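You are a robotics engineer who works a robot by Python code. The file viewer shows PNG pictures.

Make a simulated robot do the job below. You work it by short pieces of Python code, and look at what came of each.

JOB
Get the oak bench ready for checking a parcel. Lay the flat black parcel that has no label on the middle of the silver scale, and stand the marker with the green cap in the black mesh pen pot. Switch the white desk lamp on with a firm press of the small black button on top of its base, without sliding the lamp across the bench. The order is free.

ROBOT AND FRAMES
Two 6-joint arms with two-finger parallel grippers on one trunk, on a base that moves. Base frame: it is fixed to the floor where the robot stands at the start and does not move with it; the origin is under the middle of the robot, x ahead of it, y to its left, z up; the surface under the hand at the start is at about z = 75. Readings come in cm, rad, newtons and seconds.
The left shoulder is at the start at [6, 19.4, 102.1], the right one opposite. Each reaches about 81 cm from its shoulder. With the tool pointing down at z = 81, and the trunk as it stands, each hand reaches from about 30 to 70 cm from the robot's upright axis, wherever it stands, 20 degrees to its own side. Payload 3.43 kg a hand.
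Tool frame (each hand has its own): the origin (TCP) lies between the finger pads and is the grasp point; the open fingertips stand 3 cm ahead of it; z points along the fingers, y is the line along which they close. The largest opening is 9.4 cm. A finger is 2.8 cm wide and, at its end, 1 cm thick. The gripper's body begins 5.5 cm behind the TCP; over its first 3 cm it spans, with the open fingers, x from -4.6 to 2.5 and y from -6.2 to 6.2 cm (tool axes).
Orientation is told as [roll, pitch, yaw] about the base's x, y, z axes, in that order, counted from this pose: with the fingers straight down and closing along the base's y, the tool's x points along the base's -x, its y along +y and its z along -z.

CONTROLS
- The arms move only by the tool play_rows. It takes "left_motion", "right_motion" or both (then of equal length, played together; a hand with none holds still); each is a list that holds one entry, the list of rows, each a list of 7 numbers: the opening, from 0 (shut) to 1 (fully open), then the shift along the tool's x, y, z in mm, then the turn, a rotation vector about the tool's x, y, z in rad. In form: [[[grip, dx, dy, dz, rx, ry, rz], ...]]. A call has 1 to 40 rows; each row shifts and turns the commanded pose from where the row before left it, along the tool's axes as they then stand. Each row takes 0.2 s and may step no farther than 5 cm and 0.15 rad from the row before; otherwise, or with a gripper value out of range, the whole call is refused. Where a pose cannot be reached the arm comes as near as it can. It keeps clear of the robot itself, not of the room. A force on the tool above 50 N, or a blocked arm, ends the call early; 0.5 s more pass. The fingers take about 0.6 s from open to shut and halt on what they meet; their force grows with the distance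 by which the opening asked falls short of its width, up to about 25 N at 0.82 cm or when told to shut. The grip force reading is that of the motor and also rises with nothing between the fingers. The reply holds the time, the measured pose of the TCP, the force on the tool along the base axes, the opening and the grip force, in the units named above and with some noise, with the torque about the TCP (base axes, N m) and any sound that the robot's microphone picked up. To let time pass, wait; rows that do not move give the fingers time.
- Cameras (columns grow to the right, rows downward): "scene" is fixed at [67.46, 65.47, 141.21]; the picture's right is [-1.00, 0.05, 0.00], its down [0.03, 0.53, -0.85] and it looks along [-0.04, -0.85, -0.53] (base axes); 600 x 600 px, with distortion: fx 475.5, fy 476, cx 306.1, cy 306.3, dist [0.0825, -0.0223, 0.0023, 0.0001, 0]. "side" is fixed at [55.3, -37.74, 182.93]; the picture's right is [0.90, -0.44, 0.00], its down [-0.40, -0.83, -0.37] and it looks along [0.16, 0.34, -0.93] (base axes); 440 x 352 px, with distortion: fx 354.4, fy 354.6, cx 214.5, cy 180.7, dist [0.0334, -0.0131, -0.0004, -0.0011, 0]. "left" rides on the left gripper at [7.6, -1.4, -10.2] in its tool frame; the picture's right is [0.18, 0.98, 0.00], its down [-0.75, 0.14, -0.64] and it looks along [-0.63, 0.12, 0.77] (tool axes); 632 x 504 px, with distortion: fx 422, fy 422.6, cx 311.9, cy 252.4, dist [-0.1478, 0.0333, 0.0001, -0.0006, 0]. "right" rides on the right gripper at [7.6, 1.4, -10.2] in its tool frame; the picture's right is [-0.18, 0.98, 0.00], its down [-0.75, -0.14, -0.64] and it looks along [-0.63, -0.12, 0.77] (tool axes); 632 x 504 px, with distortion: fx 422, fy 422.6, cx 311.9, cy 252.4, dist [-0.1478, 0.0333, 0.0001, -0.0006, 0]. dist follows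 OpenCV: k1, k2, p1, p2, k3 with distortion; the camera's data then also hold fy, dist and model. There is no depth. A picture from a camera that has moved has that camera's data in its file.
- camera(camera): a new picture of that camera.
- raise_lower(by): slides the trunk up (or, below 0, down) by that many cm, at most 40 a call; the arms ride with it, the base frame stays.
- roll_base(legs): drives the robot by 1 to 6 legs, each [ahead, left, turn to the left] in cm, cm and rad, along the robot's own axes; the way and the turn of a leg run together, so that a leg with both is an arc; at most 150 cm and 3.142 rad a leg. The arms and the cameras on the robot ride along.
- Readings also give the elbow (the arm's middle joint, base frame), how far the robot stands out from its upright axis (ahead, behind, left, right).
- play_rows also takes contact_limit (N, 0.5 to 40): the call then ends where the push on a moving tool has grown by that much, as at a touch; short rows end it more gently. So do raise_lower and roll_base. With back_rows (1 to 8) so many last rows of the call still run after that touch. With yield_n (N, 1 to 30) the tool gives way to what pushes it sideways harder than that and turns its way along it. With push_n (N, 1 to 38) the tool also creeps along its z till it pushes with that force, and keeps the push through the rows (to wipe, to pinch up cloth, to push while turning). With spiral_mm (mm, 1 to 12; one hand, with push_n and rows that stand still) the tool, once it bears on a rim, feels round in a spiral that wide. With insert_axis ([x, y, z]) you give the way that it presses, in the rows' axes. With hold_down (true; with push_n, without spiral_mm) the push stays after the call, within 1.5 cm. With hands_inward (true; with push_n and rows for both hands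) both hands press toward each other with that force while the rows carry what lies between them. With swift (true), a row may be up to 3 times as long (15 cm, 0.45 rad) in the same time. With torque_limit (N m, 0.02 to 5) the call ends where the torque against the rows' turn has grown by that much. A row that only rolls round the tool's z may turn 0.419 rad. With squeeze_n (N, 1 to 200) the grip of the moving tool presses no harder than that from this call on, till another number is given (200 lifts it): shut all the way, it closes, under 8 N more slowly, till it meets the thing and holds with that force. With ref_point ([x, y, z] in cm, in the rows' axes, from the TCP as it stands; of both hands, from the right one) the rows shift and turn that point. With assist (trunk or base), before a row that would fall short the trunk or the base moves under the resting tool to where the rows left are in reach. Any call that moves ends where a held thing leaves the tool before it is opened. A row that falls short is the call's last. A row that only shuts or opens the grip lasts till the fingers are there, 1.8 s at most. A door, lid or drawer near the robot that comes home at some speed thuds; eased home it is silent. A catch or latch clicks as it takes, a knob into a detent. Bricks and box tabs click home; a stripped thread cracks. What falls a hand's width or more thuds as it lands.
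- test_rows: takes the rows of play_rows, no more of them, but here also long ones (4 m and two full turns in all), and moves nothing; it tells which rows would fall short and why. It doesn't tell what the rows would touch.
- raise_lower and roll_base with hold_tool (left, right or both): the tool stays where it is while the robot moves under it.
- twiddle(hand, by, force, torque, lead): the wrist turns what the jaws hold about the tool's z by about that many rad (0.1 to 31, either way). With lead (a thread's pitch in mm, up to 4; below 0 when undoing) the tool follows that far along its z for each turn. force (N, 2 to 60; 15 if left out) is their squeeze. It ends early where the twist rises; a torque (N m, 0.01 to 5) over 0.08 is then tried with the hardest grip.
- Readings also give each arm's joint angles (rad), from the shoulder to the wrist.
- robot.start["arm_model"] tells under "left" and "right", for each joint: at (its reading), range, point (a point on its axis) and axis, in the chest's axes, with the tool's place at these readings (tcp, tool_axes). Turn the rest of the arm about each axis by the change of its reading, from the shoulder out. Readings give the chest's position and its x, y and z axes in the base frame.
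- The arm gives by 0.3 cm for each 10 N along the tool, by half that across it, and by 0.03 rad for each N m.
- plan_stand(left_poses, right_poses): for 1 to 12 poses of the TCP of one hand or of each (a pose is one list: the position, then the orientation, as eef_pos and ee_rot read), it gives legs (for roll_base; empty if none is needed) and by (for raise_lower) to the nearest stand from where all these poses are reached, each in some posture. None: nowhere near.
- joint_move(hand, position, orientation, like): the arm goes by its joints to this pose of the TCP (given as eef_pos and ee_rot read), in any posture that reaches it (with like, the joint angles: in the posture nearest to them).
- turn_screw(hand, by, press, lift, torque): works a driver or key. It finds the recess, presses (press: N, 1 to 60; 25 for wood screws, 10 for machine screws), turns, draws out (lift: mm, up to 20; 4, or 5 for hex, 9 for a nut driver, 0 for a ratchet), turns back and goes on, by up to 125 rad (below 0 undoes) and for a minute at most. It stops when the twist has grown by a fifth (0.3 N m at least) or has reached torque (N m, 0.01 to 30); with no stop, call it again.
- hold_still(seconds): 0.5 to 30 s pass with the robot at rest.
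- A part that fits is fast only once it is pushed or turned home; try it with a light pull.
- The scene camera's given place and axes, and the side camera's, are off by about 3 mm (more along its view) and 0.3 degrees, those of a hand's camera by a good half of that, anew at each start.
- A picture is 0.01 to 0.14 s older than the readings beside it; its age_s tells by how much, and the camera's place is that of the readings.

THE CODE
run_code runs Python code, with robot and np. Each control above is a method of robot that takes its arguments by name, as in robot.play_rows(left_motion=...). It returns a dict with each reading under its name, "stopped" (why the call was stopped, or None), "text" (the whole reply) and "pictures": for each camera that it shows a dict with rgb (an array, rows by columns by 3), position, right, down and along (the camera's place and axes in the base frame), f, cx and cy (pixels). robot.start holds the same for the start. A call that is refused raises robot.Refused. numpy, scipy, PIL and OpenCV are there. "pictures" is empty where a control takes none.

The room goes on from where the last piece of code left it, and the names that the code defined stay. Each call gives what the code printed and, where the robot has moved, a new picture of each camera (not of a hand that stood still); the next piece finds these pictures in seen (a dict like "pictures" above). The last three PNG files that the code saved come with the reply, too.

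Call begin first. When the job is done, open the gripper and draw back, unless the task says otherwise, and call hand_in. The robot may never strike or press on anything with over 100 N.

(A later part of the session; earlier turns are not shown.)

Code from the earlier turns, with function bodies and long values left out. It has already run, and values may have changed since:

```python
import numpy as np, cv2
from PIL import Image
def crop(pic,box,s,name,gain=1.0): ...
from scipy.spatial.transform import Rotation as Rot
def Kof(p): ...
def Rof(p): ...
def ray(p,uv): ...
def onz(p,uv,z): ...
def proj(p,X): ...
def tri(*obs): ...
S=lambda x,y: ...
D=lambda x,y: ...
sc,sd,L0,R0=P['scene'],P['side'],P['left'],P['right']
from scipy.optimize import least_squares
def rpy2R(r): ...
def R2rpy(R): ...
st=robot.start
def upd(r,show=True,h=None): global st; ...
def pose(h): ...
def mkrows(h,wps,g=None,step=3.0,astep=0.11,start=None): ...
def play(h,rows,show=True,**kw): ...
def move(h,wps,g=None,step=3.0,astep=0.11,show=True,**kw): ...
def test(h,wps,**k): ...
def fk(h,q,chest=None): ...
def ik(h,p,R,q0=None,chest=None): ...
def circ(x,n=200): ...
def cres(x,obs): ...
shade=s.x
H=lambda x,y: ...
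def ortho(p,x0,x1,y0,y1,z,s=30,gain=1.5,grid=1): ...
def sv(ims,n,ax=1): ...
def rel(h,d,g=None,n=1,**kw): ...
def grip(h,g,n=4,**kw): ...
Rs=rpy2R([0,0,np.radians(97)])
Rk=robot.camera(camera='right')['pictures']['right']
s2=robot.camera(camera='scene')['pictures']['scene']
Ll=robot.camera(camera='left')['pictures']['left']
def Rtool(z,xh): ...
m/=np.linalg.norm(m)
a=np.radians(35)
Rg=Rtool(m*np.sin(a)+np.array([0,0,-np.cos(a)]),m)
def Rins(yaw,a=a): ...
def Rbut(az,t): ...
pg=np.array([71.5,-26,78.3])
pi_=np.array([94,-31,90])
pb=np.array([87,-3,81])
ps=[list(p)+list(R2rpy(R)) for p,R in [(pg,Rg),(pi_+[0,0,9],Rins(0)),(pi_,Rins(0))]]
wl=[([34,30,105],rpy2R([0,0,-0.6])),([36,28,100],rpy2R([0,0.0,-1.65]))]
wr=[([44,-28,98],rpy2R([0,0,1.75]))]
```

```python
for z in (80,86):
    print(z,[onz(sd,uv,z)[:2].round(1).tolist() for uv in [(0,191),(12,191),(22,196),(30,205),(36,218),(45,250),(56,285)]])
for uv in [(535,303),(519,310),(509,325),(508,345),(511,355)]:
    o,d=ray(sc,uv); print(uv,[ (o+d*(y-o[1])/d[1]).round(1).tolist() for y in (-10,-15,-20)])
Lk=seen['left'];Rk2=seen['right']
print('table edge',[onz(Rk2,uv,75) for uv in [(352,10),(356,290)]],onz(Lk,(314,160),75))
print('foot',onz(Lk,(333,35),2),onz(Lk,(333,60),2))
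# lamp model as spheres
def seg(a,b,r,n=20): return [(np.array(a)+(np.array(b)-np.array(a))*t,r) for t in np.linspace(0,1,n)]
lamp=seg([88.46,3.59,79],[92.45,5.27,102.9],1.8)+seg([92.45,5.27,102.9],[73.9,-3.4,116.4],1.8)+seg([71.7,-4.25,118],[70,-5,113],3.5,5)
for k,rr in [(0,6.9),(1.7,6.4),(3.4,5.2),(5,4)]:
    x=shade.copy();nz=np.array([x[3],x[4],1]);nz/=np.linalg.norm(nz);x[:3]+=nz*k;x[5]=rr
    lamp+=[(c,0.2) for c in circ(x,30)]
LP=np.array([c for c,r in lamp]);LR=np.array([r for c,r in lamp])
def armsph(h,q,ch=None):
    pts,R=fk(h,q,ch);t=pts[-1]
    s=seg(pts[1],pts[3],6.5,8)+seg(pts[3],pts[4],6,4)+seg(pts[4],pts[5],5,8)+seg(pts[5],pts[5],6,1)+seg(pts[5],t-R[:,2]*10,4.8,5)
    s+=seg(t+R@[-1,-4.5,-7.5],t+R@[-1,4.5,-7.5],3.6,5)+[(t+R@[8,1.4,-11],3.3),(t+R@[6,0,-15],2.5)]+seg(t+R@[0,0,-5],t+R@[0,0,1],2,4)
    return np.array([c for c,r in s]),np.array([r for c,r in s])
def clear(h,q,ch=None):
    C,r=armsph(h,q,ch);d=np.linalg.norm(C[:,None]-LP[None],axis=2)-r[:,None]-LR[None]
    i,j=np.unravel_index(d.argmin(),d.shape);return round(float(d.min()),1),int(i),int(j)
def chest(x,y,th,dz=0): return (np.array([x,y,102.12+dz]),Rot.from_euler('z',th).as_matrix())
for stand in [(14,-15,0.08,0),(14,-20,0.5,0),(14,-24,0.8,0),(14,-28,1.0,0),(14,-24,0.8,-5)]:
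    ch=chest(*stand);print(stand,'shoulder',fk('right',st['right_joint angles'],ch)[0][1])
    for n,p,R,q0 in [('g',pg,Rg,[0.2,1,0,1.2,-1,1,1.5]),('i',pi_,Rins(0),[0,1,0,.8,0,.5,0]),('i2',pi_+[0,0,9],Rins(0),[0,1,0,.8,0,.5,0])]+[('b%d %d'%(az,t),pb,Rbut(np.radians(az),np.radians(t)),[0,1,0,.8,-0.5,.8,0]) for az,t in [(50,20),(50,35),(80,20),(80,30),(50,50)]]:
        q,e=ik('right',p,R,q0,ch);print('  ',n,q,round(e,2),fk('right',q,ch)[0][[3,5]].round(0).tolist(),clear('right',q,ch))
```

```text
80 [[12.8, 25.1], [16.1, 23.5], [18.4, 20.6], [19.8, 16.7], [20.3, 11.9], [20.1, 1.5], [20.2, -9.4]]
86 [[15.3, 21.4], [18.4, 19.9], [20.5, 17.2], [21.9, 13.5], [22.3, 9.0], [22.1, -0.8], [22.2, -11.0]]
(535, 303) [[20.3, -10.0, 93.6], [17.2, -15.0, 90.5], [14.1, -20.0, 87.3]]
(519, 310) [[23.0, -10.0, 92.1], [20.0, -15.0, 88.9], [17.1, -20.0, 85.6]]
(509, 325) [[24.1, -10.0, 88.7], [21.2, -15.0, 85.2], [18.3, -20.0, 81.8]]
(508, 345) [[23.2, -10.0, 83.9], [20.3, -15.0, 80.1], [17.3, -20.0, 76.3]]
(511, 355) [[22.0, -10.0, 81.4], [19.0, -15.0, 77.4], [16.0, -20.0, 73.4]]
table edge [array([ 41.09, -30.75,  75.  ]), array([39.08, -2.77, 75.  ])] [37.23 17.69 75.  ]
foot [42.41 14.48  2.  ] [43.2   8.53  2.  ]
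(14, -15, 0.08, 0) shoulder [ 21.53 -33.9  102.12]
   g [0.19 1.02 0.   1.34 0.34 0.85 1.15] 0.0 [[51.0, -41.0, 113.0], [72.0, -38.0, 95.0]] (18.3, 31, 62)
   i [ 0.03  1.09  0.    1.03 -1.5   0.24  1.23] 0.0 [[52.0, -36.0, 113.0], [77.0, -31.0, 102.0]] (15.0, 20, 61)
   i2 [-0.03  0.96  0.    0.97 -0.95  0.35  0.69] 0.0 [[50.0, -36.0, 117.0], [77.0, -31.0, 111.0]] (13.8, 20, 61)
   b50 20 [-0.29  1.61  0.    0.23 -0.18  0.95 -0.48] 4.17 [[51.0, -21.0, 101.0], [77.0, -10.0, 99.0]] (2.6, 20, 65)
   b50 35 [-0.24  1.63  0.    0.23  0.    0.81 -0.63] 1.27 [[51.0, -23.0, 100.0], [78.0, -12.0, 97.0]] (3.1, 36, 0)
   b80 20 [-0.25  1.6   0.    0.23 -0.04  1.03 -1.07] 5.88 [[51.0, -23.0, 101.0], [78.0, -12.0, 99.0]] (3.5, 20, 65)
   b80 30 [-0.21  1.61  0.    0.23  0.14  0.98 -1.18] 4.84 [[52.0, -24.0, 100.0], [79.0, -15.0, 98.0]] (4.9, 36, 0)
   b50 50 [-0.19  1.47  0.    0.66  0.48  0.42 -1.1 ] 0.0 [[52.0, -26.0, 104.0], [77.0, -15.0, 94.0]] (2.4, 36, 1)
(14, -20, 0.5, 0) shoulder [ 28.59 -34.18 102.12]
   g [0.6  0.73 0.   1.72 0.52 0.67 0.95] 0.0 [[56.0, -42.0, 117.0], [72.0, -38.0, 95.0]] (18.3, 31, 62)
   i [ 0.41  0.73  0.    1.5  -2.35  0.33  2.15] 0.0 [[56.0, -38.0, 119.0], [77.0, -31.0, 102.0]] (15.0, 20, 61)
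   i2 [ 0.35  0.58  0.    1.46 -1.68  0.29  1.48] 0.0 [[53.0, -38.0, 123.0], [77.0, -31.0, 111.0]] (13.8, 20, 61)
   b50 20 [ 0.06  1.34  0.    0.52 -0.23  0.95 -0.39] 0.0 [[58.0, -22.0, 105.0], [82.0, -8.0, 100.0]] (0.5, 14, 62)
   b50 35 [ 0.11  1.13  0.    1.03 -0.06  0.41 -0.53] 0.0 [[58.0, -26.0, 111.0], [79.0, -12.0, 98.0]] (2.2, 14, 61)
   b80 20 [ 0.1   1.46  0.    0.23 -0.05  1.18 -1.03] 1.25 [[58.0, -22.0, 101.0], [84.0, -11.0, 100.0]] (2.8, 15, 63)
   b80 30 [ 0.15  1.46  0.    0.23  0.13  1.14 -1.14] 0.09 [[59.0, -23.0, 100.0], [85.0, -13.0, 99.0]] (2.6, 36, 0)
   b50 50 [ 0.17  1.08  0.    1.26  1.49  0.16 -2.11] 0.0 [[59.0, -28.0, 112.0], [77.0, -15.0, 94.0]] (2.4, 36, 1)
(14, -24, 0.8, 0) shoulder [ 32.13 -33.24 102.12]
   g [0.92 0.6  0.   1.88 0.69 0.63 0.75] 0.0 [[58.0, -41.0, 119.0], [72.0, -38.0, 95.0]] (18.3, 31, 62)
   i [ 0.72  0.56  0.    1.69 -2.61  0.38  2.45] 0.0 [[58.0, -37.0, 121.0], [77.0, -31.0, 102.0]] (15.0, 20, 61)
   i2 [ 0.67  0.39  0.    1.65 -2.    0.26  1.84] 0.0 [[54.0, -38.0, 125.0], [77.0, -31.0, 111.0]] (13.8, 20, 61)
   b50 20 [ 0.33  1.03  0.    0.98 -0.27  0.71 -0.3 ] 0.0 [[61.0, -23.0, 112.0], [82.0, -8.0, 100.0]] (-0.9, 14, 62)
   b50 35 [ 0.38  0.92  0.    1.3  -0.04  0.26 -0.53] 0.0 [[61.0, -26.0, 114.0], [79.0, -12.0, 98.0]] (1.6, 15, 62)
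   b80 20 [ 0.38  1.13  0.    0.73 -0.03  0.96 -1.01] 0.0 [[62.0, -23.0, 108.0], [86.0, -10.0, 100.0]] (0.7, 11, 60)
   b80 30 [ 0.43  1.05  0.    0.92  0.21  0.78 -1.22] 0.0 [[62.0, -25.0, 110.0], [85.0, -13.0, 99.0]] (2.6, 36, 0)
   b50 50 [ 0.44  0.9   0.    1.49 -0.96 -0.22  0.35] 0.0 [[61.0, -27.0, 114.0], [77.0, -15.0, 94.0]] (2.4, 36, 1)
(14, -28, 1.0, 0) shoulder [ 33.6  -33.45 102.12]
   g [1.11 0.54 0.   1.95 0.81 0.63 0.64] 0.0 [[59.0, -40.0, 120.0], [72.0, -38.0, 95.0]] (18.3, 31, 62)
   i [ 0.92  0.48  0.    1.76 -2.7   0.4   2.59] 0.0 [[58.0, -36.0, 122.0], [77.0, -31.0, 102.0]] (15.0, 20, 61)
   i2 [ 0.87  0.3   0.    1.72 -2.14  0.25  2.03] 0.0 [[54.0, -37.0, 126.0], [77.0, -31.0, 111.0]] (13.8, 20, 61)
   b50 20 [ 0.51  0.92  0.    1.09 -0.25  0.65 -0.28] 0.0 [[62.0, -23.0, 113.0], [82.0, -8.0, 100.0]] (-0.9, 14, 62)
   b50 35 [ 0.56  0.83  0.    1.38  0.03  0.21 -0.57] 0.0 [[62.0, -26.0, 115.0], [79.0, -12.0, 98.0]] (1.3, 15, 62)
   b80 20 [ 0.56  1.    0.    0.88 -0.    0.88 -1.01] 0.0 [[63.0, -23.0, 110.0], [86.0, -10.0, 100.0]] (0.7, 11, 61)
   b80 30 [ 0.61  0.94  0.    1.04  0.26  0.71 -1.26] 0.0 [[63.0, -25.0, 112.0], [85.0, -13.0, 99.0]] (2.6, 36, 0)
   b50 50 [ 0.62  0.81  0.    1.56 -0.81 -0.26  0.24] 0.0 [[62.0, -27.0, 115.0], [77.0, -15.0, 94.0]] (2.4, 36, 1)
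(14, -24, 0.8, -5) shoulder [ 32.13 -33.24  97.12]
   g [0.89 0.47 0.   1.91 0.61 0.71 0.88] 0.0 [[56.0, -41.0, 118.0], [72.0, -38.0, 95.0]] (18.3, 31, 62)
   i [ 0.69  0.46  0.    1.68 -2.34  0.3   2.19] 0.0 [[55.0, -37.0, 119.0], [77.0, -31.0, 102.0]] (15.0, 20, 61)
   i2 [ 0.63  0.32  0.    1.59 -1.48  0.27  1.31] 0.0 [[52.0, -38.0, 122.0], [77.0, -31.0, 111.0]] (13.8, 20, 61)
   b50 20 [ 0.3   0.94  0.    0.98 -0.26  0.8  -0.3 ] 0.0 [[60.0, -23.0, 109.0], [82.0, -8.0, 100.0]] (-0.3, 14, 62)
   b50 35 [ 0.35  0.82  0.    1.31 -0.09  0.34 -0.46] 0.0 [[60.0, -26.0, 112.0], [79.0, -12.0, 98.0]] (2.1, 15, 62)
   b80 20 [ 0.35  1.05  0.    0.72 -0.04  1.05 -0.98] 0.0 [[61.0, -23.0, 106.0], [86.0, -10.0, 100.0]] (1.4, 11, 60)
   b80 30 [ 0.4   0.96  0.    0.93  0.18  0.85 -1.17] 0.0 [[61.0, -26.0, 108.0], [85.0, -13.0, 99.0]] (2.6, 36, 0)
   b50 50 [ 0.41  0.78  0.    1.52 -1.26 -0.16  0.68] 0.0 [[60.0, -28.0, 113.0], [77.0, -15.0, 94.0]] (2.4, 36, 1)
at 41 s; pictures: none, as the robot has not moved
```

```python
print('white cabinet',onz(sc,(527,424),0),onz(sc,(476,355),0))
half=np.array([[22.6,0],[22.6,11],[22,14],[20.5,17.5],[18.4,21],[16,23.5],[12.8,25],[0,25]]);outl=np.r_[half,half*[1,-1]]
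def chestgap(x,y,th):
    p=outl@Rot.from_euler('z',th).as_matrix()[:2,:2].T+[x,y];return float(np.min((38.8-0.075*p[:,1]-p[:,0])*0.997))
def clear2(h,q,ch=None):
    C,r=armsph(h,q,ch);C=C[:-4];r=r[:-4];d=np.linalg.norm(C[:,None]-LP[None],axis=2)-r[:,None]-LR[None]
    i,j=np.unravel_index(d.argmin(),d.shape);return round(float(d.min()),1),int(i),int(j)
btn=np.array([87.7,-2.1,77.6])
for y,th,dz in [(-15,0.075,0),(-15,0.075,-5),(-20,0.5,-3),(-26,0.8,0),(-26,0.8,-5),(-32,1.0,-3),(-36,1.3,-3)]:
    x=chestgap(0,y,th)-2.5;ch=chest(x,y,th,dz);print('stand',round(x,1),y,th,dz,'shoulder',fk('right',st['right_joint angles'],ch)[0][1])
    for t in (20,25,30,35,45):
        best=None
        for az in range(20,100,10):
            R=Rbut(np.radians(az),np.radians(t));p=btn-R@[1.2,0,3]
            q,e=ik('right',p,R,[th,1,0,.8,-0.2,.8,-0.5],ch)
            if e<0.01 and q[3]>0.45:
                c=clear2('right',q,ch)
                if best is None or c[0]>best[0][0]: best=(c,az,q)
        print('   ',t,best)
```

```text
white cabinet [-27.25 -68.82   0.  ] [ -23.26 -113.22    0.  ]
stand 14.7 -15 0.075 0 shoulder [ 22.15 -33.94 102.12]
    20 None
    25 None
    30 None
    35 None
    45 ((6.3, 15, 61), 50, array([-0.21,  1.48,  0.  ,  0.62,  0.27,  0.49, -0.89]))
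stand 14.7 -15 0.075 -5 shoulder [ 22.15 -33.94  97.12]
    20 None
    25 None
    30 None
    35 None
    45 ((6.4, 29, 5), 50, array([-0.24,  1.37,  0.  ,  0.69,  0.22,  0.52, -0.81]))
stand 11.8 -20 0.5 -3 shoulder [ 26.38 -34.18  99.12]
    20 None
    25 None
    30 ((2.6, 15, 62), 50, array([ 0.08,  1.27,  0.  ,  0.59, -0.12,  0.79, -0.48]))
    35 ((4.3, 15, 62), 60, array([ 0.13,  1.24,  0.  ,  0.66,  0.1 ,  0.74, -0.83]))
    45 ((6.9, 28, 5), 70, array([ 0.21,  1.23,  0.  ,  0.71,  0.47,  0.73, -1.32]))
stand 10.4 -26 0.8 0 shoulder [ 28.56 -35.24 102.12]
    20 None
    25 ((1.2, 14, 61), 50, array([ 0.34,  1.24,  0.  ,  0.55, -0.17,  0.84, -0.41]))
    30 ((2.5, 14, 61), 60, array([ 0.38,  1.18,  0.  ,  0.67,  0.02,  0.74, -0.73]))
    35 ((4.4, 11, 60), 70, array([ 0.43,  1.19,  0.  ,  0.66,  0.24,  0.77, -1.08]))
    45 ((6.9, 28, 5), 80, array([ 0.51,  1.25,  0.  ,  0.58,  0.54,  0.88, -1.48]))
stand 10.4 -26 0.8 -5 shoulder [ 28.56 -35.24  97.12]
    20 None
    25 ((2.1, 15, 63), 50, array([ 0.31,  1.16,  0.  ,  0.55, -0.18,  0.92, -0.39]))
    30 ((3.3, 15, 62), 60, array([ 0.35,  1.1 ,  0.  ,  0.69, -0.  ,  0.81, -0.69]))
    35 ((5.2, 11, 60), 70, array([ 0.4 ,  1.1 ,  0.  ,  0.68,  0.2 ,  0.83, -1.02]))
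    45 ((6.9, 28, 5), 70, array([ 0.46,  1.01,  0.  ,  0.93,  0.55,  0.64, -1.36]))
stand 10.2 -32 1.0 -3 shoulder [ 29.78 -37.45  99.12]
    20 None
    25 ((1.8, 15, 63), 50, array([ 0.47,  1.13,  0.  ,  0.57, -0.17,  0.87, -0.35]))
    30 ((4.4, 14, 62), 70, array([ 0.54,  1.16,  0.  ,  0.5 ,  0.1 ,  0.94, -0.89]))
    35 ((5.1, 11, 60), 70, array([ 0.57,  1.07,  0.  ,  0.72,  0.24,  0.76, -1.02]))
    45 ((6.9, 28, 5), 70, array([ 0.62,  0.99,  0.  ,  0.95,  0.63,  0.58, -1.4 ]))
stand 11.0 -36 1.3 -3 shoulder [ 31.36 -35.42  99.12]
    20 ((0.4, 11, 60), 60, array([ 0.79,  1.03,  0.  ,  0.57, -0.06,  0.99, -0.58]))
    25 ((1.6, 11, 60), 70, array([ 0.83,  0.98,  0.  ,  0.68,  0.1 ,  0.91, -0.87]))
    30 ((3.2, 11, 60), 80, array([ 0.88,  1.  ,  0.  ,  0.66,  0.28,  0.95, -1.17]))
    35 ((4.2, 11, 60), 80, array([ 0.91,  0.95,  0.  ,  0.79,  0.42,  0.86, -1.3 ]))
    45 ((6.7, 27, 5), 90, array([ 0.98,  1.04,  0.  ,  0.64,  0.67,  1.03, -1.62]))
at 41 s; pictures: none, as the robot has not moved
```

```python
wl=[([30,32,108],rpy2R([0,0,0.0]))]
test('left',wl); move('left',wl)
wr=[([36,-34,103],rpy2R([0,0,0.4])),([28,-38,104],rpy2R([0,0,-0.9]))]
test('right',wr); move('right',wr)
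r=upd(robot.roll_base(legs=[[0,-26,0],[0,0,0.8]]))
print(r['robot x, y, heading'],r['stands out'],r['chest position'])
```

```text
every row is in reach
t 44.3 stopped None
left [29.89, 31.97, 107.9] [-0.002, -0.007, -0.006] F [0.7, 0.8, 0.3] T [-0.01, -0.03, -0.02] w 9.4 gf 0.1 q [0.12, -0.246, 0.0, 2.037, -0.354, 1.316, -0.045] elb [1.78, 29.57, 132.09]
every row is in reach
t 49.8 stopped None
right [28.16, -38.09, 104.58] [0.003, -0.002, -0.906] F [-0.1, 0.0, -1.1] T [-0.02, -0.01, -0.02] w 7.34 gf 0.1 q [0.41, -0.234, 0.0, 2.07, -0.344, 1.182, 0.606] elb [2.13, -28.8, 132.41]
t 59.5 stopped None
left [-2.78, 17.89, 107.88] [-0.002, -0.005, 0.812] F [0.3, 1.2, -0.1] T [-0.02, 0.0, -0.03] w 9.4 gf 0.1 q [0.12, -0.244, 0.0, 2.037, -0.356, 1.316, -0.038] elb [-20.44, -4.05, 132.13]
right [46.81, -31.5, 104.41] [0.003, -0.002, -0.092] F [-0.3, 0.4, 0.7] T [0.01, 0.02, 0.04] w 7.34 gf 0.1 q [0.41, -0.234, 0.0, 2.07, -0.346, 1.182, 0.606] elb [22.57, -43.62, 132.69]
[-0.09, -25.63, 0.812] [34.4, 32.5, 38.2, 42.9] [-0.15, -25.77, 102.04]
at 60 s; pictures: scene, right, left, side
```

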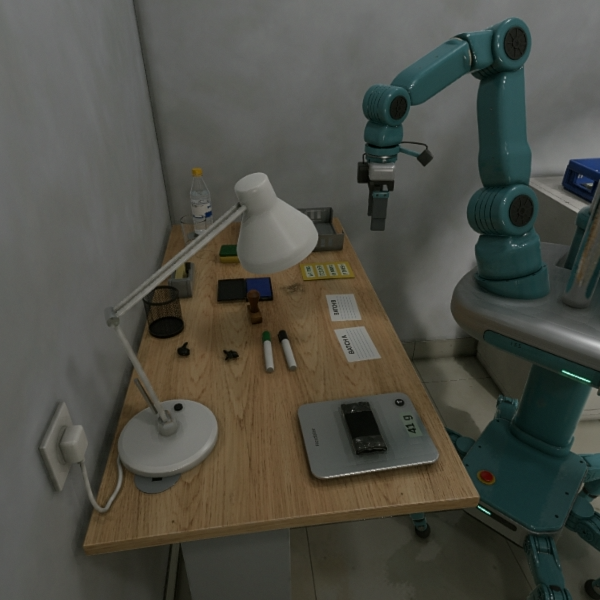

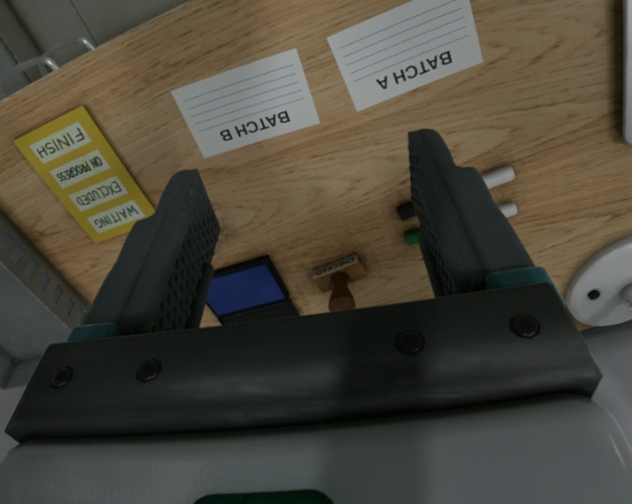

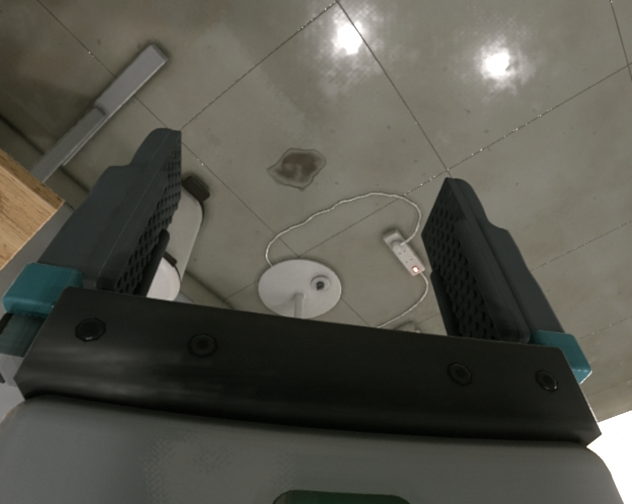

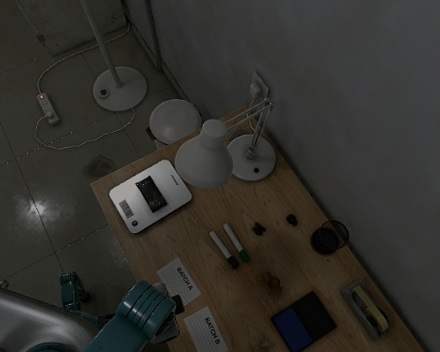

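```python
s3=seen['scene'];R4=seen['right']
o,d=ray(s3,(451,305));pts=[o+d*(y-o[1])/d[1] for y in (-20,-25,-30)];print(pts)
print('button',tri((sc,S(295,741)),(sd,D(499,300)),(R4,(594,294))))
print('card chk',onz(R4,(358,110),75),onz(R4,(483,62),75))
gap=38.8+0.075*25-pts[1][0];print('gap',gap)
dx=min(10.0,gap-3.0);th=st['robot x, y, heading'][2]
r=upd(robot.roll_base(legs=[[float(dx*np.cos(th)),float(-dx*np.sin(th)),0]]))
print(r['robot x, y, heading'],r['stands out'],r['chest position'])
```

```text
[array([ 31.96, -20.  ,  87.35]), array([ 29.89, -25.  ,  84.2 ]), array([ 27.81, -30.  ,  81.05])]
button (array([87.79, -2.31, 77.32]), [0.36, 0.46, 0.43])
card chk [ 55.48 -29.15  75.  ] [ 53.77 -16.81  75.  ]
gap 10.788844748305614
t 61.6 stopped None
left [4.99, 18.0, 107.88] [0.0, -0.005, 0.812] F [0.1, -0.4, -0.3] T [-0.06, 0.01, 0.0] w 9.4 gf 0.0 q [0.122, -0.244, 0.0, 2.037, -0.356, 1.316, -0.038] elb [-12.86, -3.89, 132.06]
right [54.72, -31.43, 104.39] [0.003, -0.002, -0.092] F [-0.4, -0.4, -0.6] T [-0.07, 0.0, -0.02] w 7.34 gf 0.0 q [0.408, -0.234, 0.0, 2.07, -0.346, 1.182, 0.606] elb [30.15, -43.88, 132.37]
[7.81, -25.63, 0.808] [34.5, 30.5, 38.2, 43.0] [7.77, -25.75, 102.29]
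at 62 s; pictures: scene, right, left, side
```

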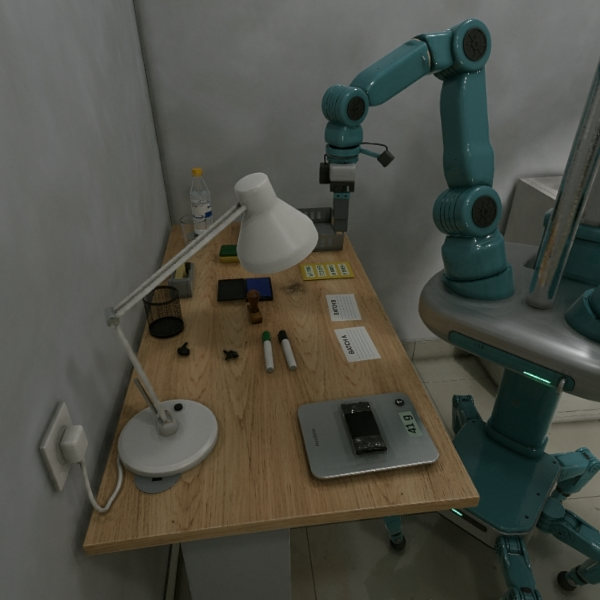

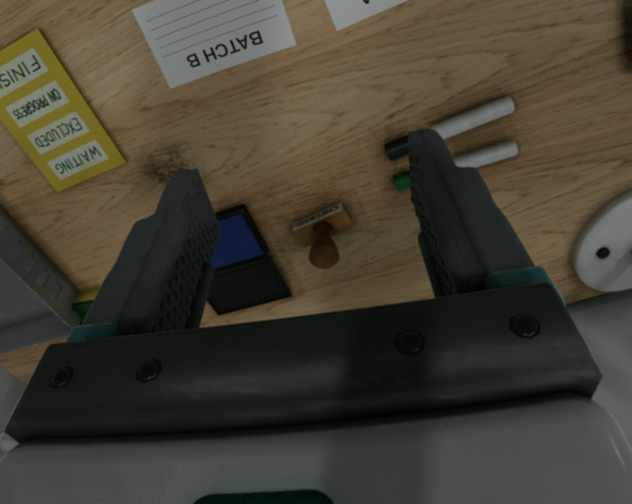

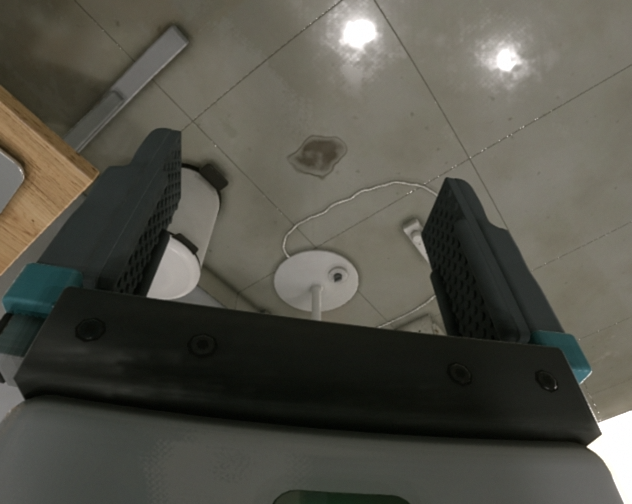

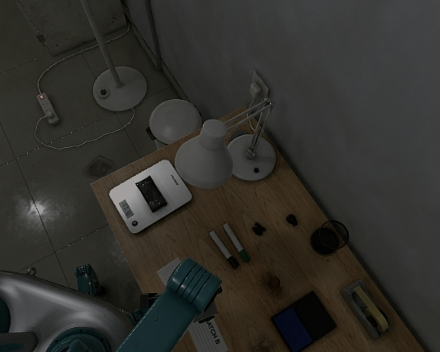

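```python
def chk(h,wps,ch=None):
    p,R=pose(h);q=np.array(st[h+'_joint angles']);rows=mkrows(h,wps,step=2,astep=0.08);mc=(99,);me=0;qs=[]
    for r_ in rows:
        p=p+R@np.array(r_[1:4])/10;R=R@Rot.from_rotvec(r_[4:]).as_matrix();q,e=ik(h,p,R,q,ch);me=max(me,e);qs.append(q)
        c=clear2(h,q,ch);mc=min(mc,c)
    qs=np.array(qs);print('lamp clearance',mc,'err',round(me,2),'q end',q,'max dq',np.abs(np.diff(qs,axis=0)).max(0) if len(qs)>1 else 0,'min q6',qs[:,5].min().round(2))
wr=[([78,-32,100],rpy2R([0,-0.15,0.1]))]
chk('right',wr);test('right',wr); move('right',wr,g=1.0)
A1=robot.camera(camera='right')['pictures']['right']
wr=[([87,-31,94],rpy2R([0,-0.2,0.1]))]
chk('right',wr);test('right',wr); move('right',wr)
A2=robot.camera(camera='right')['pictures']['right']
crop(A1,(100,0,550,330),2,'a.png',1.5)
crop(A2,(100,0,550,330),2,'b.png',1.5)
```

```text
lamp clearance (11.0, 30, 59) err 0.0 q end [ 0.63  0.39  0.    1.29 -0.32  1.12  0.16] max dq [0.03 0.06 0.   0.09 0.01 0.02 0.04] min q6 1.08
every row is in reach
t 64.4 stopped None
right [78.28, -32.12, 99.99] [-0.004, -0.149, 0.1] F [-0.8, 0.7, 0.1] T [-0.01, 0.04, 0.0] w 9.39 gf 0.2 q [0.625, 0.4, 0.0, 1.267, -0.321, 1.131, 0.155] elb [47.62, -37.75, 125.63]
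lamp clearance (13.7, 30, 62) err 0.0 q end [ 0.66  0.78  0.    0.75 -0.29  1.19  0.07] max dq [0.01 0.08 0.   0.12 0.01 0.03 0.02] min q6 1.13
every row is in reach
t 65.7 stopped None
right [86.64, -30.6, 93.8] [0.0, -0.194, 0.099] F [-1.0, -0.5, 0.1] T [-0.01, -0.05, -0.02] w 9.39 gf 0.1 q [0.66, 0.777, 0.0, 0.775, -0.297, 1.187, 0.082] elb [54.7, -34.94, 115.8]
at 66 s; pictures: scene, right, side, a.png, b.png
```

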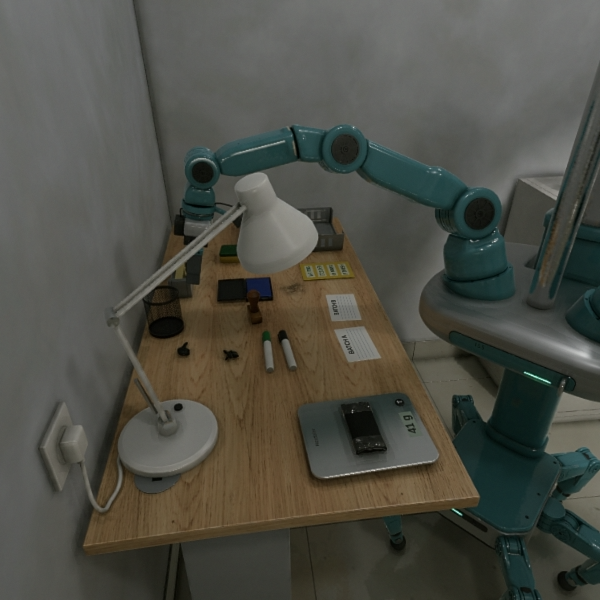

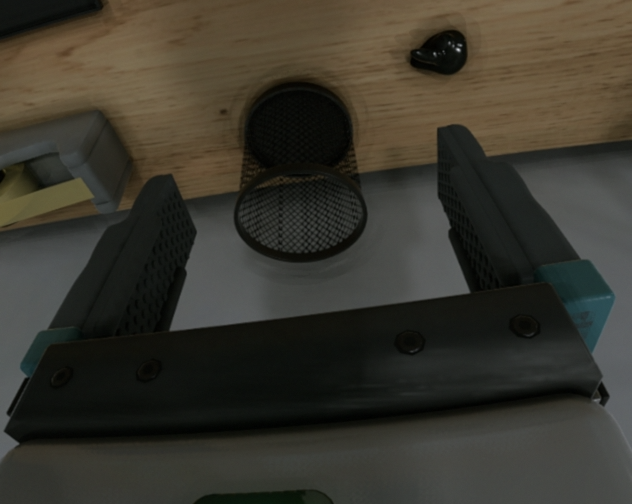

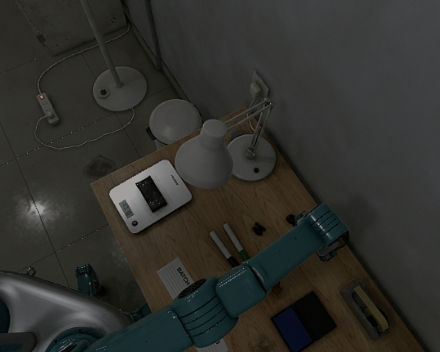

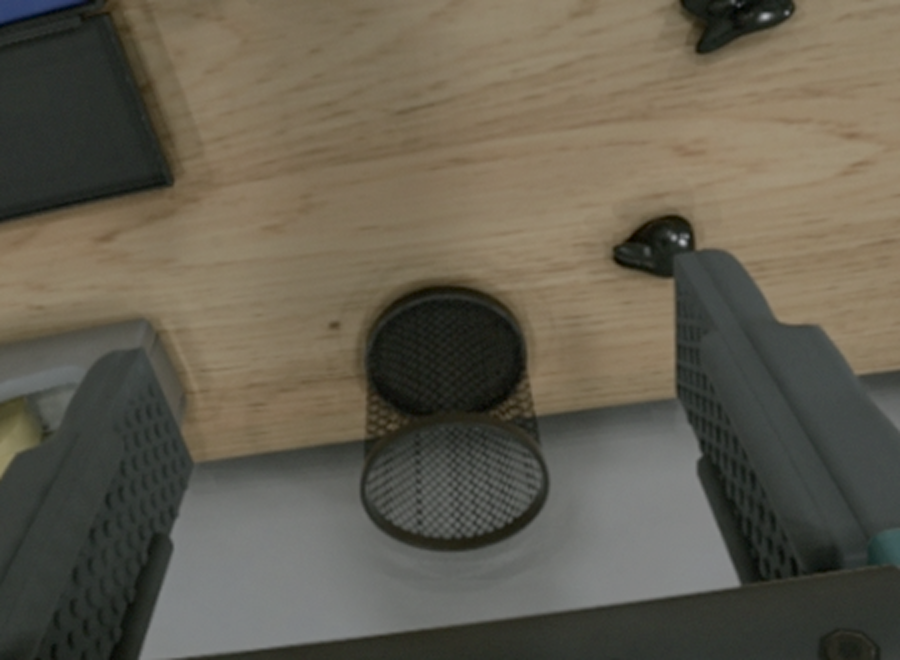

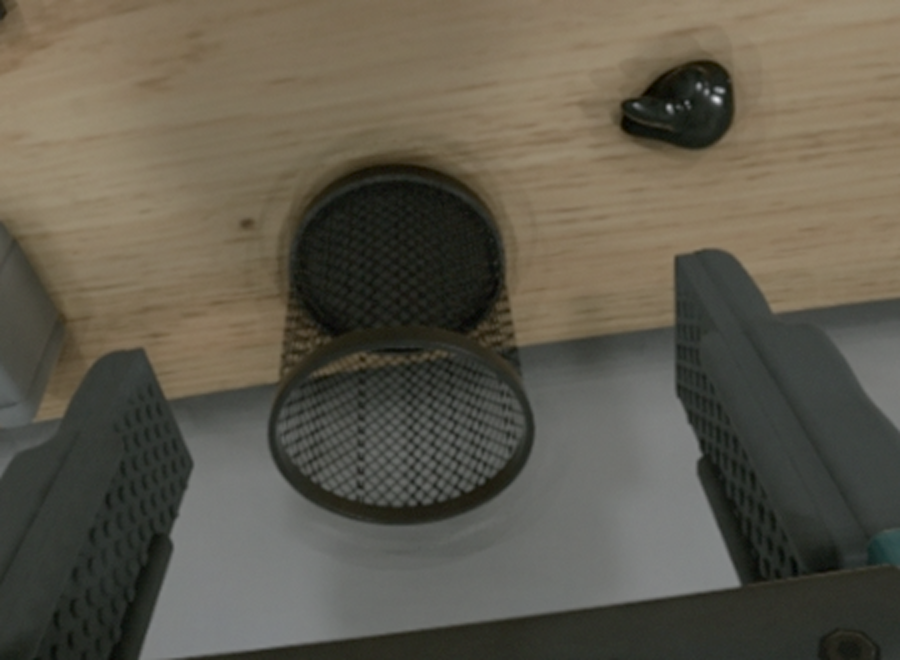

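```python
C2=lambda x,y:(100+x/2-.25,y/2-.25)
o1=[C2(*a) for a in [(364,487),(380,522),(420,541),(455,545),(500,535),(535,510),(546,480),(530,445),(490,423),(450,418),(405,428),(375,455)]]
o2=[C2(*a) for a in [(273,430),(290,475),(340,506),(400,515),(460,503),(510,470),(530,425),(510,380),(460,346),(400,337),(340,349),(292,385)]]
def fitc(obs,x0):
    def f(x):
        o=[]
        for p,pts in obs:
            for uv in pts:
                X=onz(p,uv,x[2]);o.append(np.linalg.norm(X[:2]-x[:2])-x[3])
        return o
    s=least_squares(f,x0);return s.x,np.abs(s.fun).max()
print('rim',fitc([(A1,o1),(A2,o2)],[95.6,-31,85,4]))
print('rim+scene',fitc([(A1,o1),(A2,o2),(sc,[S(*a) for a in [(190,412),(298,397),(240,381),(250,428)]])],[95.6,-31,85,4]))
print('spot',tri((A1,C2(334,325)),(A2,C2(247,223))))
print('table back edge',onz(A2,C2(520,346),75),onz(A2,C2(270,384),75))
wr=[([76,-32,99],rpy2R([0,-0.1,-0.3])),([71.9,-30.5,87],Rg)]
chk('right',wr);test('right',wr); move('right',wr)
B1=robot.camera(camera='right')['pictures']['right']
crop(B1,(100,0,550,330),2,'a.png',1.5)
```

```text
rim (array([ 95.36, -31.81,  84.8 ,   3.84]), np.float64(0.13122481963708443))
rim+scene (array([ 95.39, -31.85,  84.88,   3.84]), np.float64(0.7597957287836614))
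spot (array([ 92.93, -36.95,  76.03]), [0.03, 0.03])
table back edge [100.63 -27.2   75.  ] [101.56 -38.1   75.  ]
lamp clearance (11.3, 31, 60) err 0.0 q end [0.94 0.52 0.   1.57 0.48 0.96 1.04] max dq [0.02 0.07 0.   0.11 0.06 0.02 0.09] min q6 0.96
every row is in reach
t 69.6 stopped None
right [72.09, -30.83, 86.98] [0.002, 0.613, -1.501] F [-0.4, 0.5, 0.3] T [-0.01, -0.02, 0.01] w 9.39 gf 0.1 q [0.941, 0.522, 0.0, 1.566, 0.487, 0.963, 1.037] elb [50.47, -42.54, 121.44]
at 70 s; pictures: scene, right, side, a.png
```

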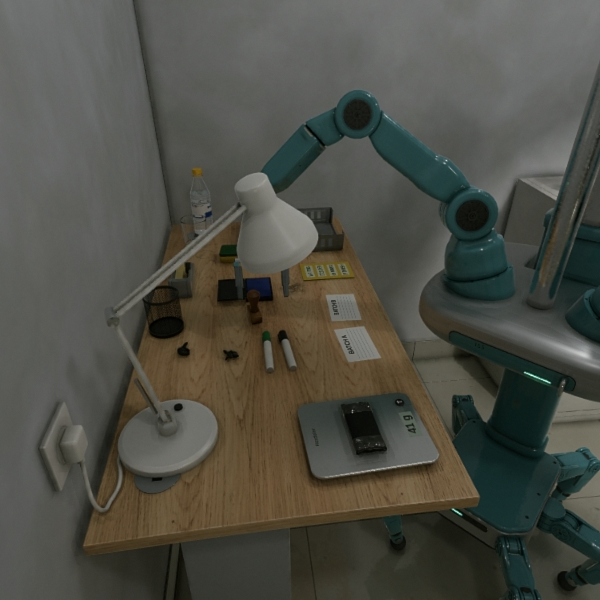

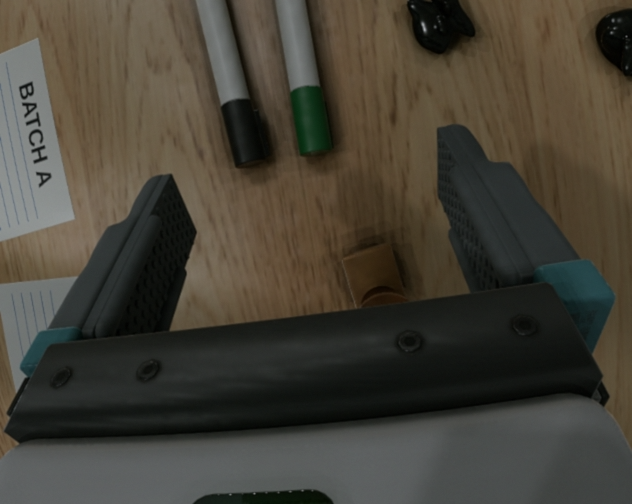

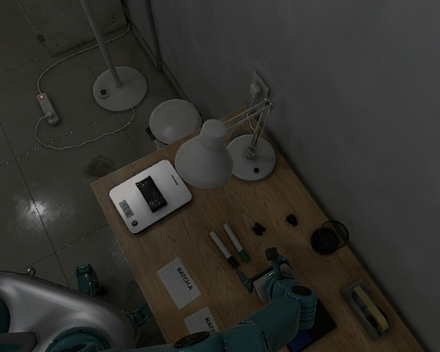

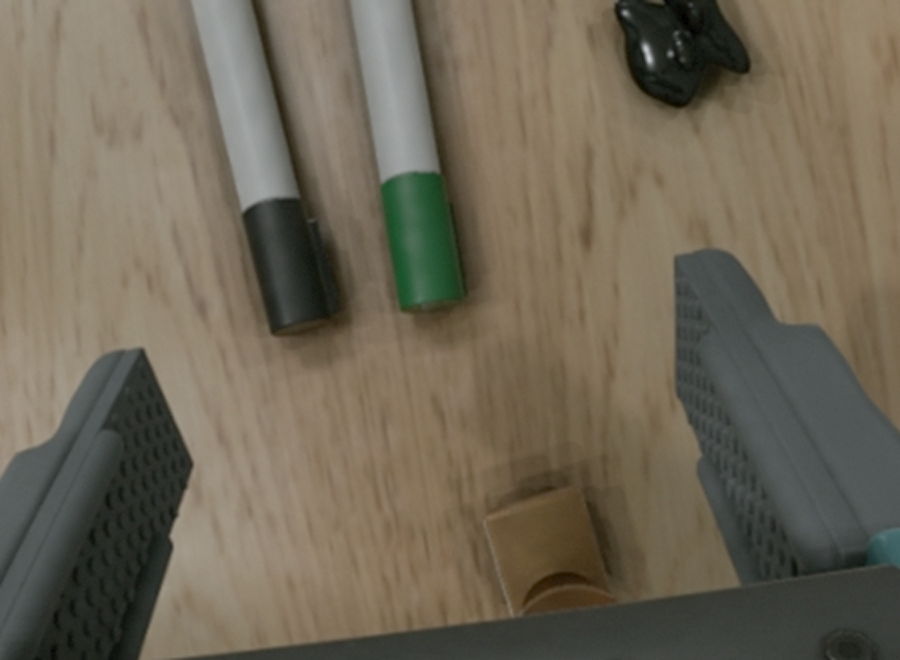

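```python
for n,uv in [('g capend',(432,303)),('g joint',(411,178)),('g far',(381,0)),('b capend',(300,325)),('b joint',(272,203)),('b far',(222,0))]:
    print(n,onz(B1,C2(*uv),75.95))
a=np.radians(22)
Rg=Rtool(m*np.sin(a)+np.array([0,0,-np.cos(a)]),m)
wr=[([71.6,-26.5,85],Rg),([71.55,-25.3,82],Rg)]
chk('right',wr); move('right',wr,g=0.40,step=1.5)
B2=robot.camera(camera='right')['pictures']['right']
sv([ortho(p,63,80,-37,-11,75.95,s=25) for p in (B1,B2)],'a.png')
crop(robot.camera(camera='scene')['pictures']['scene'],(210,250,330,390),7,'b.png',1.5)
```

```text
g capend [ 71.54 -26.64  75.95]
g joint [ 71.25 -23.09  75.95]
g far [ 70.83 -17.83  75.95]
b capend [ 67.73 -26.87  75.95]
b joint [ 67.22 -23.31  75.95]
b far [ 66.18 -17.06  75.95]
lamp clearance (12.0, 31, 61) err 0.0 q end [0.75 0.59 0.   1.63 0.2  0.69 1.38] max dq [0.06 0.03 0.   0.02 0.11 0.07 0.14] min q6 0.69
t 71.5 stopped None
right [71.17, -25.16, 82.07] [0.0, 0.385, -1.496] F [-0.2, 0.3, -0.5] T [0.01, -0.01, 0.03] w 5.75 gf 0.0 q [0.745, 0.586, 0.0, 1.651, 0.206, 0.686, 1.372] elb [51.83, -38.53, 120.59]
at 72 s; pictures: scene, right, side, a.png, b.png
```

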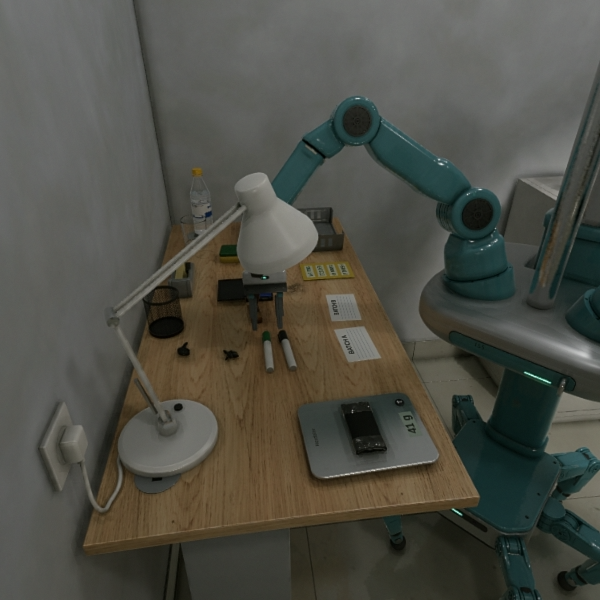

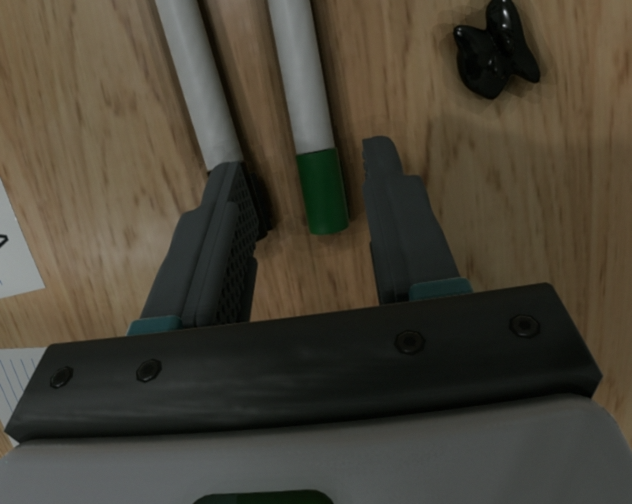

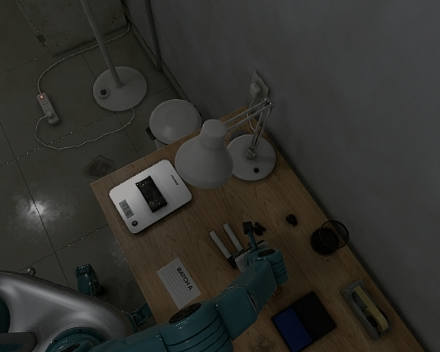

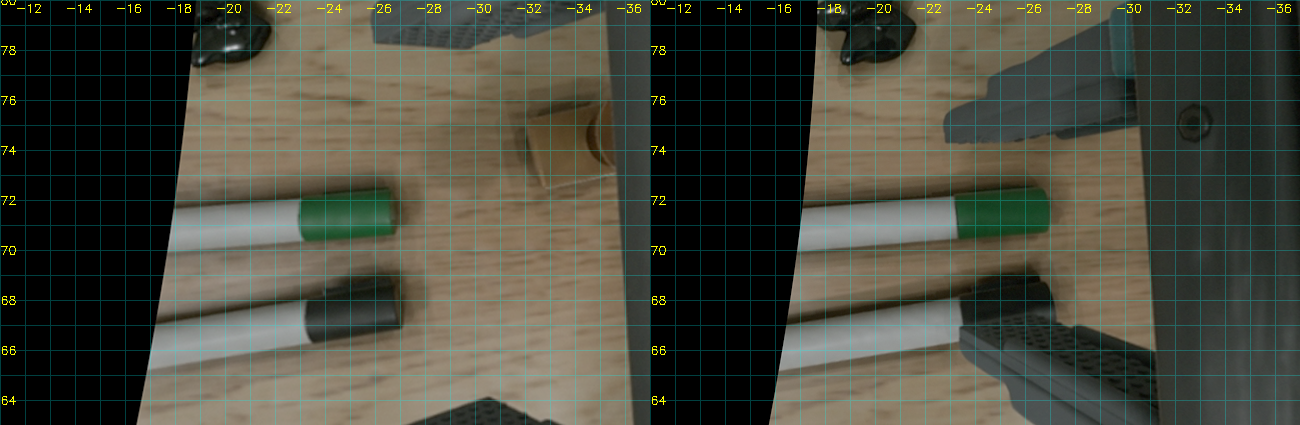

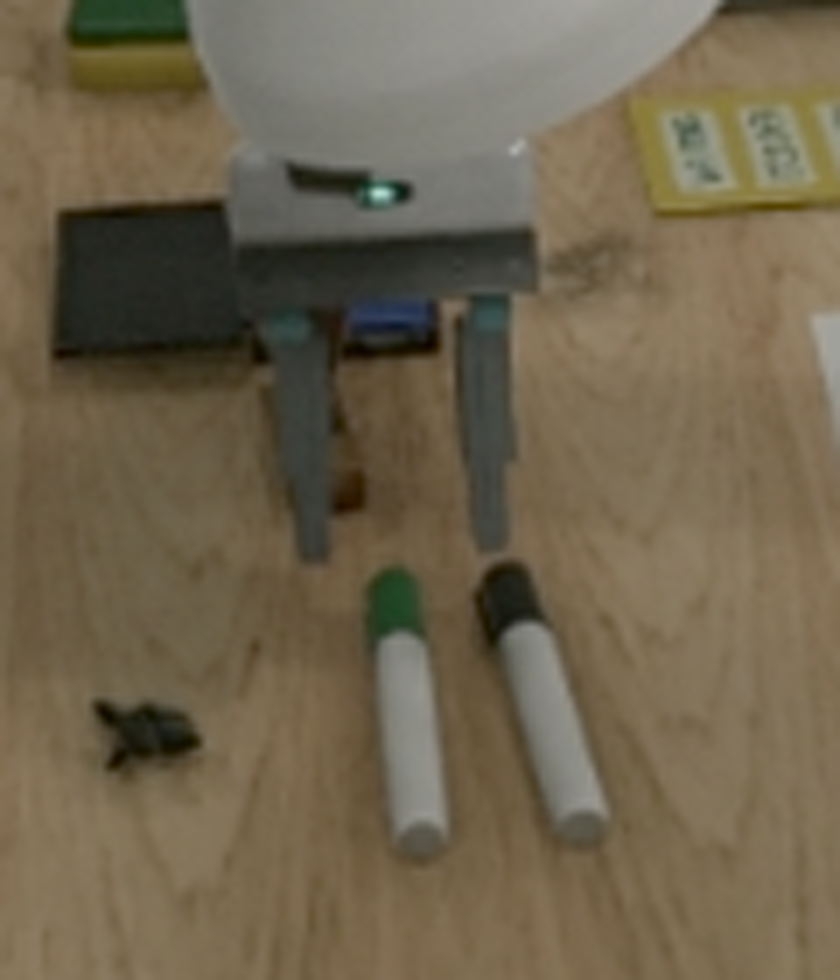

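```python
grip('right',0.32,n=6,squeeze_n=200)
move('right',[([71.55,-24.3,80.8],Rg)],step=0.7)
grip('right',0.32,n=3)
B3=robot.camera(camera='right')['pictures']['right']
def fingers(p,h='right',w=None):
    t,R=pose(h);w=st[h+'_grip_width'] if w is None else w
    return [t+R@[x,s*(w/2+k),3] for s in(-1,1) for k in(0,1) for x in(-1.4,1.4)]
im=cv2.resize((255*(B3['rgb']/255)**(1/1.5)).astype(np.uint8),None,fx=2,fy=2,interpolation=cv2.INTER_CUBIC)
F=np.array(fingers(B3));print(F)
for uv in proj(B3,F): cv2.circle(im,tuple((uv*2+.5).astype(int)),3,(255,0,0),-1)
for uv in proj(B3,F-[0,0,F[:,2].min()-75.95]): cv2.circle(im,tuple((uv*2+.5).astype(int)),3,(255,255,0),-1)
Image.fromarray(im[:700,300:1000]).save('a.png')
sv([ortho(B3,65,76,-29,-17,75.95,s=60)],'b.png')
```

```text
t 73.7 stopped None
right [71.26, -25.05, 82.08] [0.0, 0.385, -1.496] F [0.0, -0.3, -0.9] T [0.0, 0.01, 0.01] w 3.02 gf 0.1 q [0.747, 0.583, 0.0, 1.655, 0.208, 0.686, 1.37] elb [52.04, -38.63, 120.49]
t 74.8 stopped None
right [71.66, -24.36, 80.57] [0.0, 0.385, -1.496] F [-0.5, -0.2, 0.3] T [0.03, 0.02, 0.01] w 3.02 gf 0.1 q [0.738, 0.63, 0.0, 1.625, 0.209, 0.667, 1.375] elb [52.56, -38.08, 119.37]
t 75.4 stopped None
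right [71.67, -24.36, 80.58] [0.0, 0.385, -1.496] F [0.9, -0.7, 0.3] T [-0.01, -0.01, 0.03] w 3.02 gf 0.0 q [0.738, 0.63, 0.0, 1.625, 0.209, 0.667, 1.375] elb [52.56, -38.08, 119.37]
[[ 70.18 -24.64  77.27]
 [ 69.98 -22.06  78.33]
 [ 69.18 -24.72  77.27]
 [ 68.99 -22.13  78.33]
 [ 73.19 -24.42  77.27]
 [ 72.99 -21.83  78.33]
 [ 74.19 -24.34  77.27]
 [ 73.99 -21.76  78.33]]
at 75 s; pictures: scene, right, side, a.png, b.png
```

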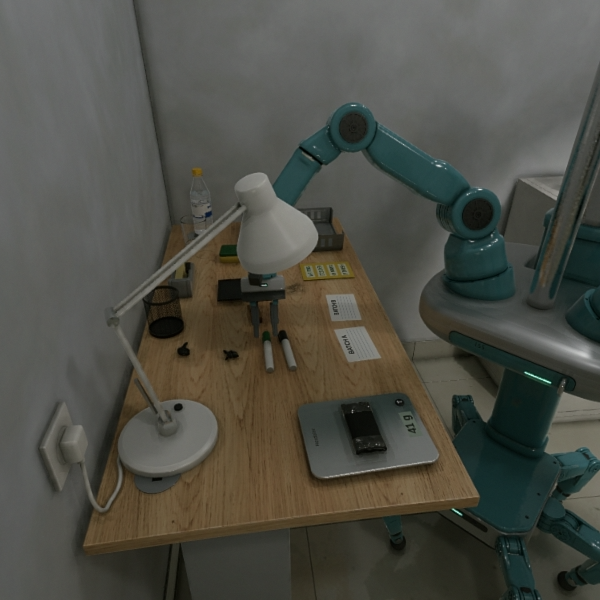

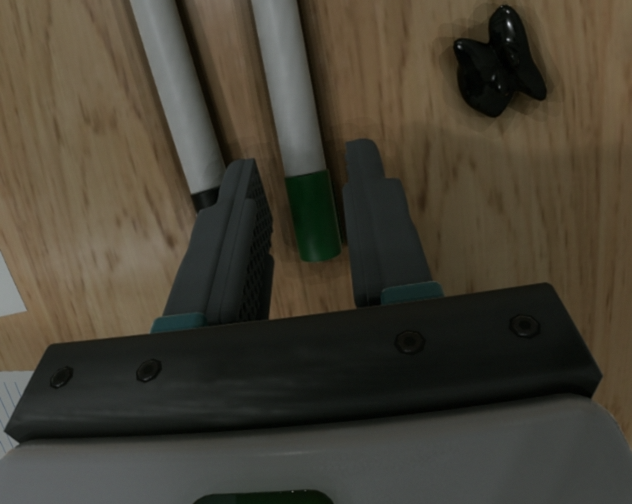

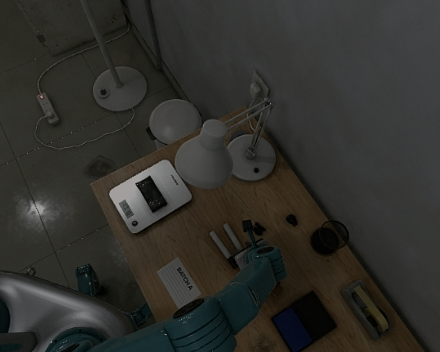

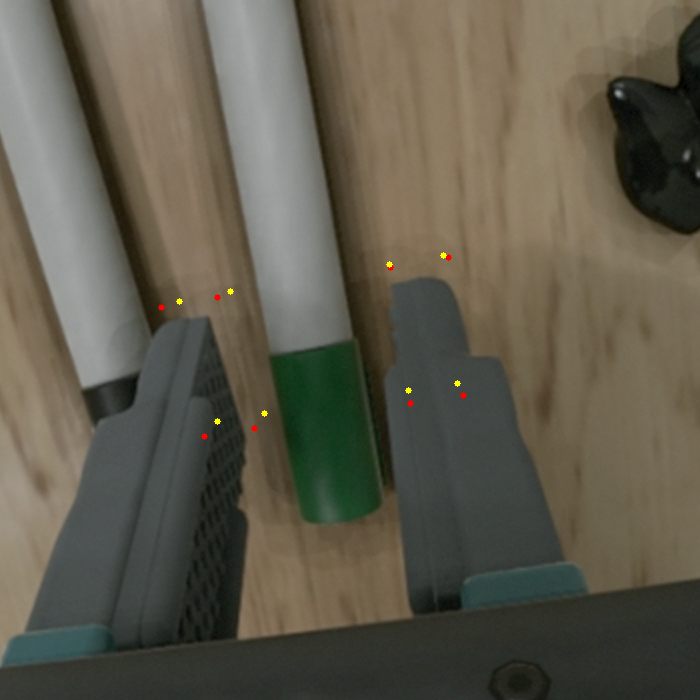

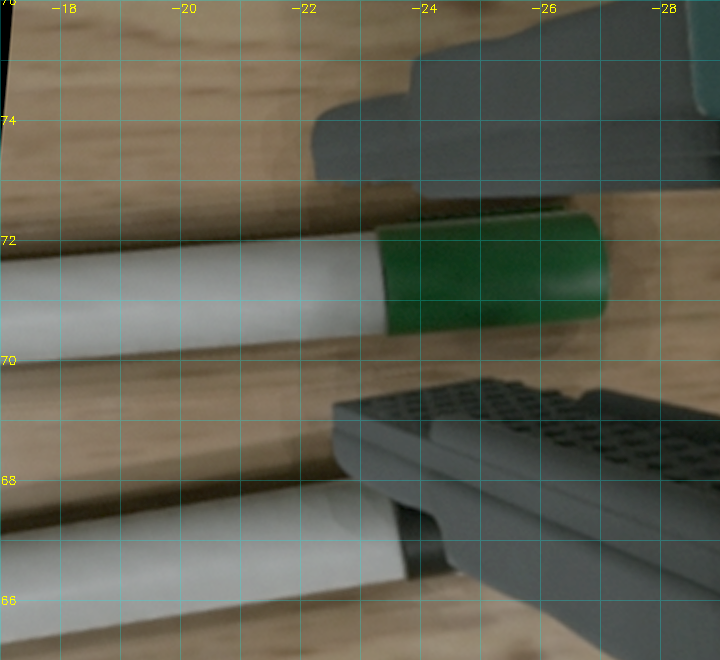

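```python
rel('right',[0,-0.2,-2.6],n=20,contact_limit=3)
```

```text
t 80.2 stopped stopped in row 20 (right hand): the force on the tool changed by as much as was asked; the commanded pose now lies on the row's line, as far along as the tool got
right [71.7, -24.56, 78.31] [0.0, 0.385, -1.496] F [-0.2, -0.7, 0.4] T [-0.05, -0.04, 0.01] w 3.02 gf 0.1 q [0.756, 0.682, 0.0, 1.613, 0.227, 0.63, 1.339] elb [53.47, -38.32, 118.22]
at 80 s; pictures: scene, right, side
```

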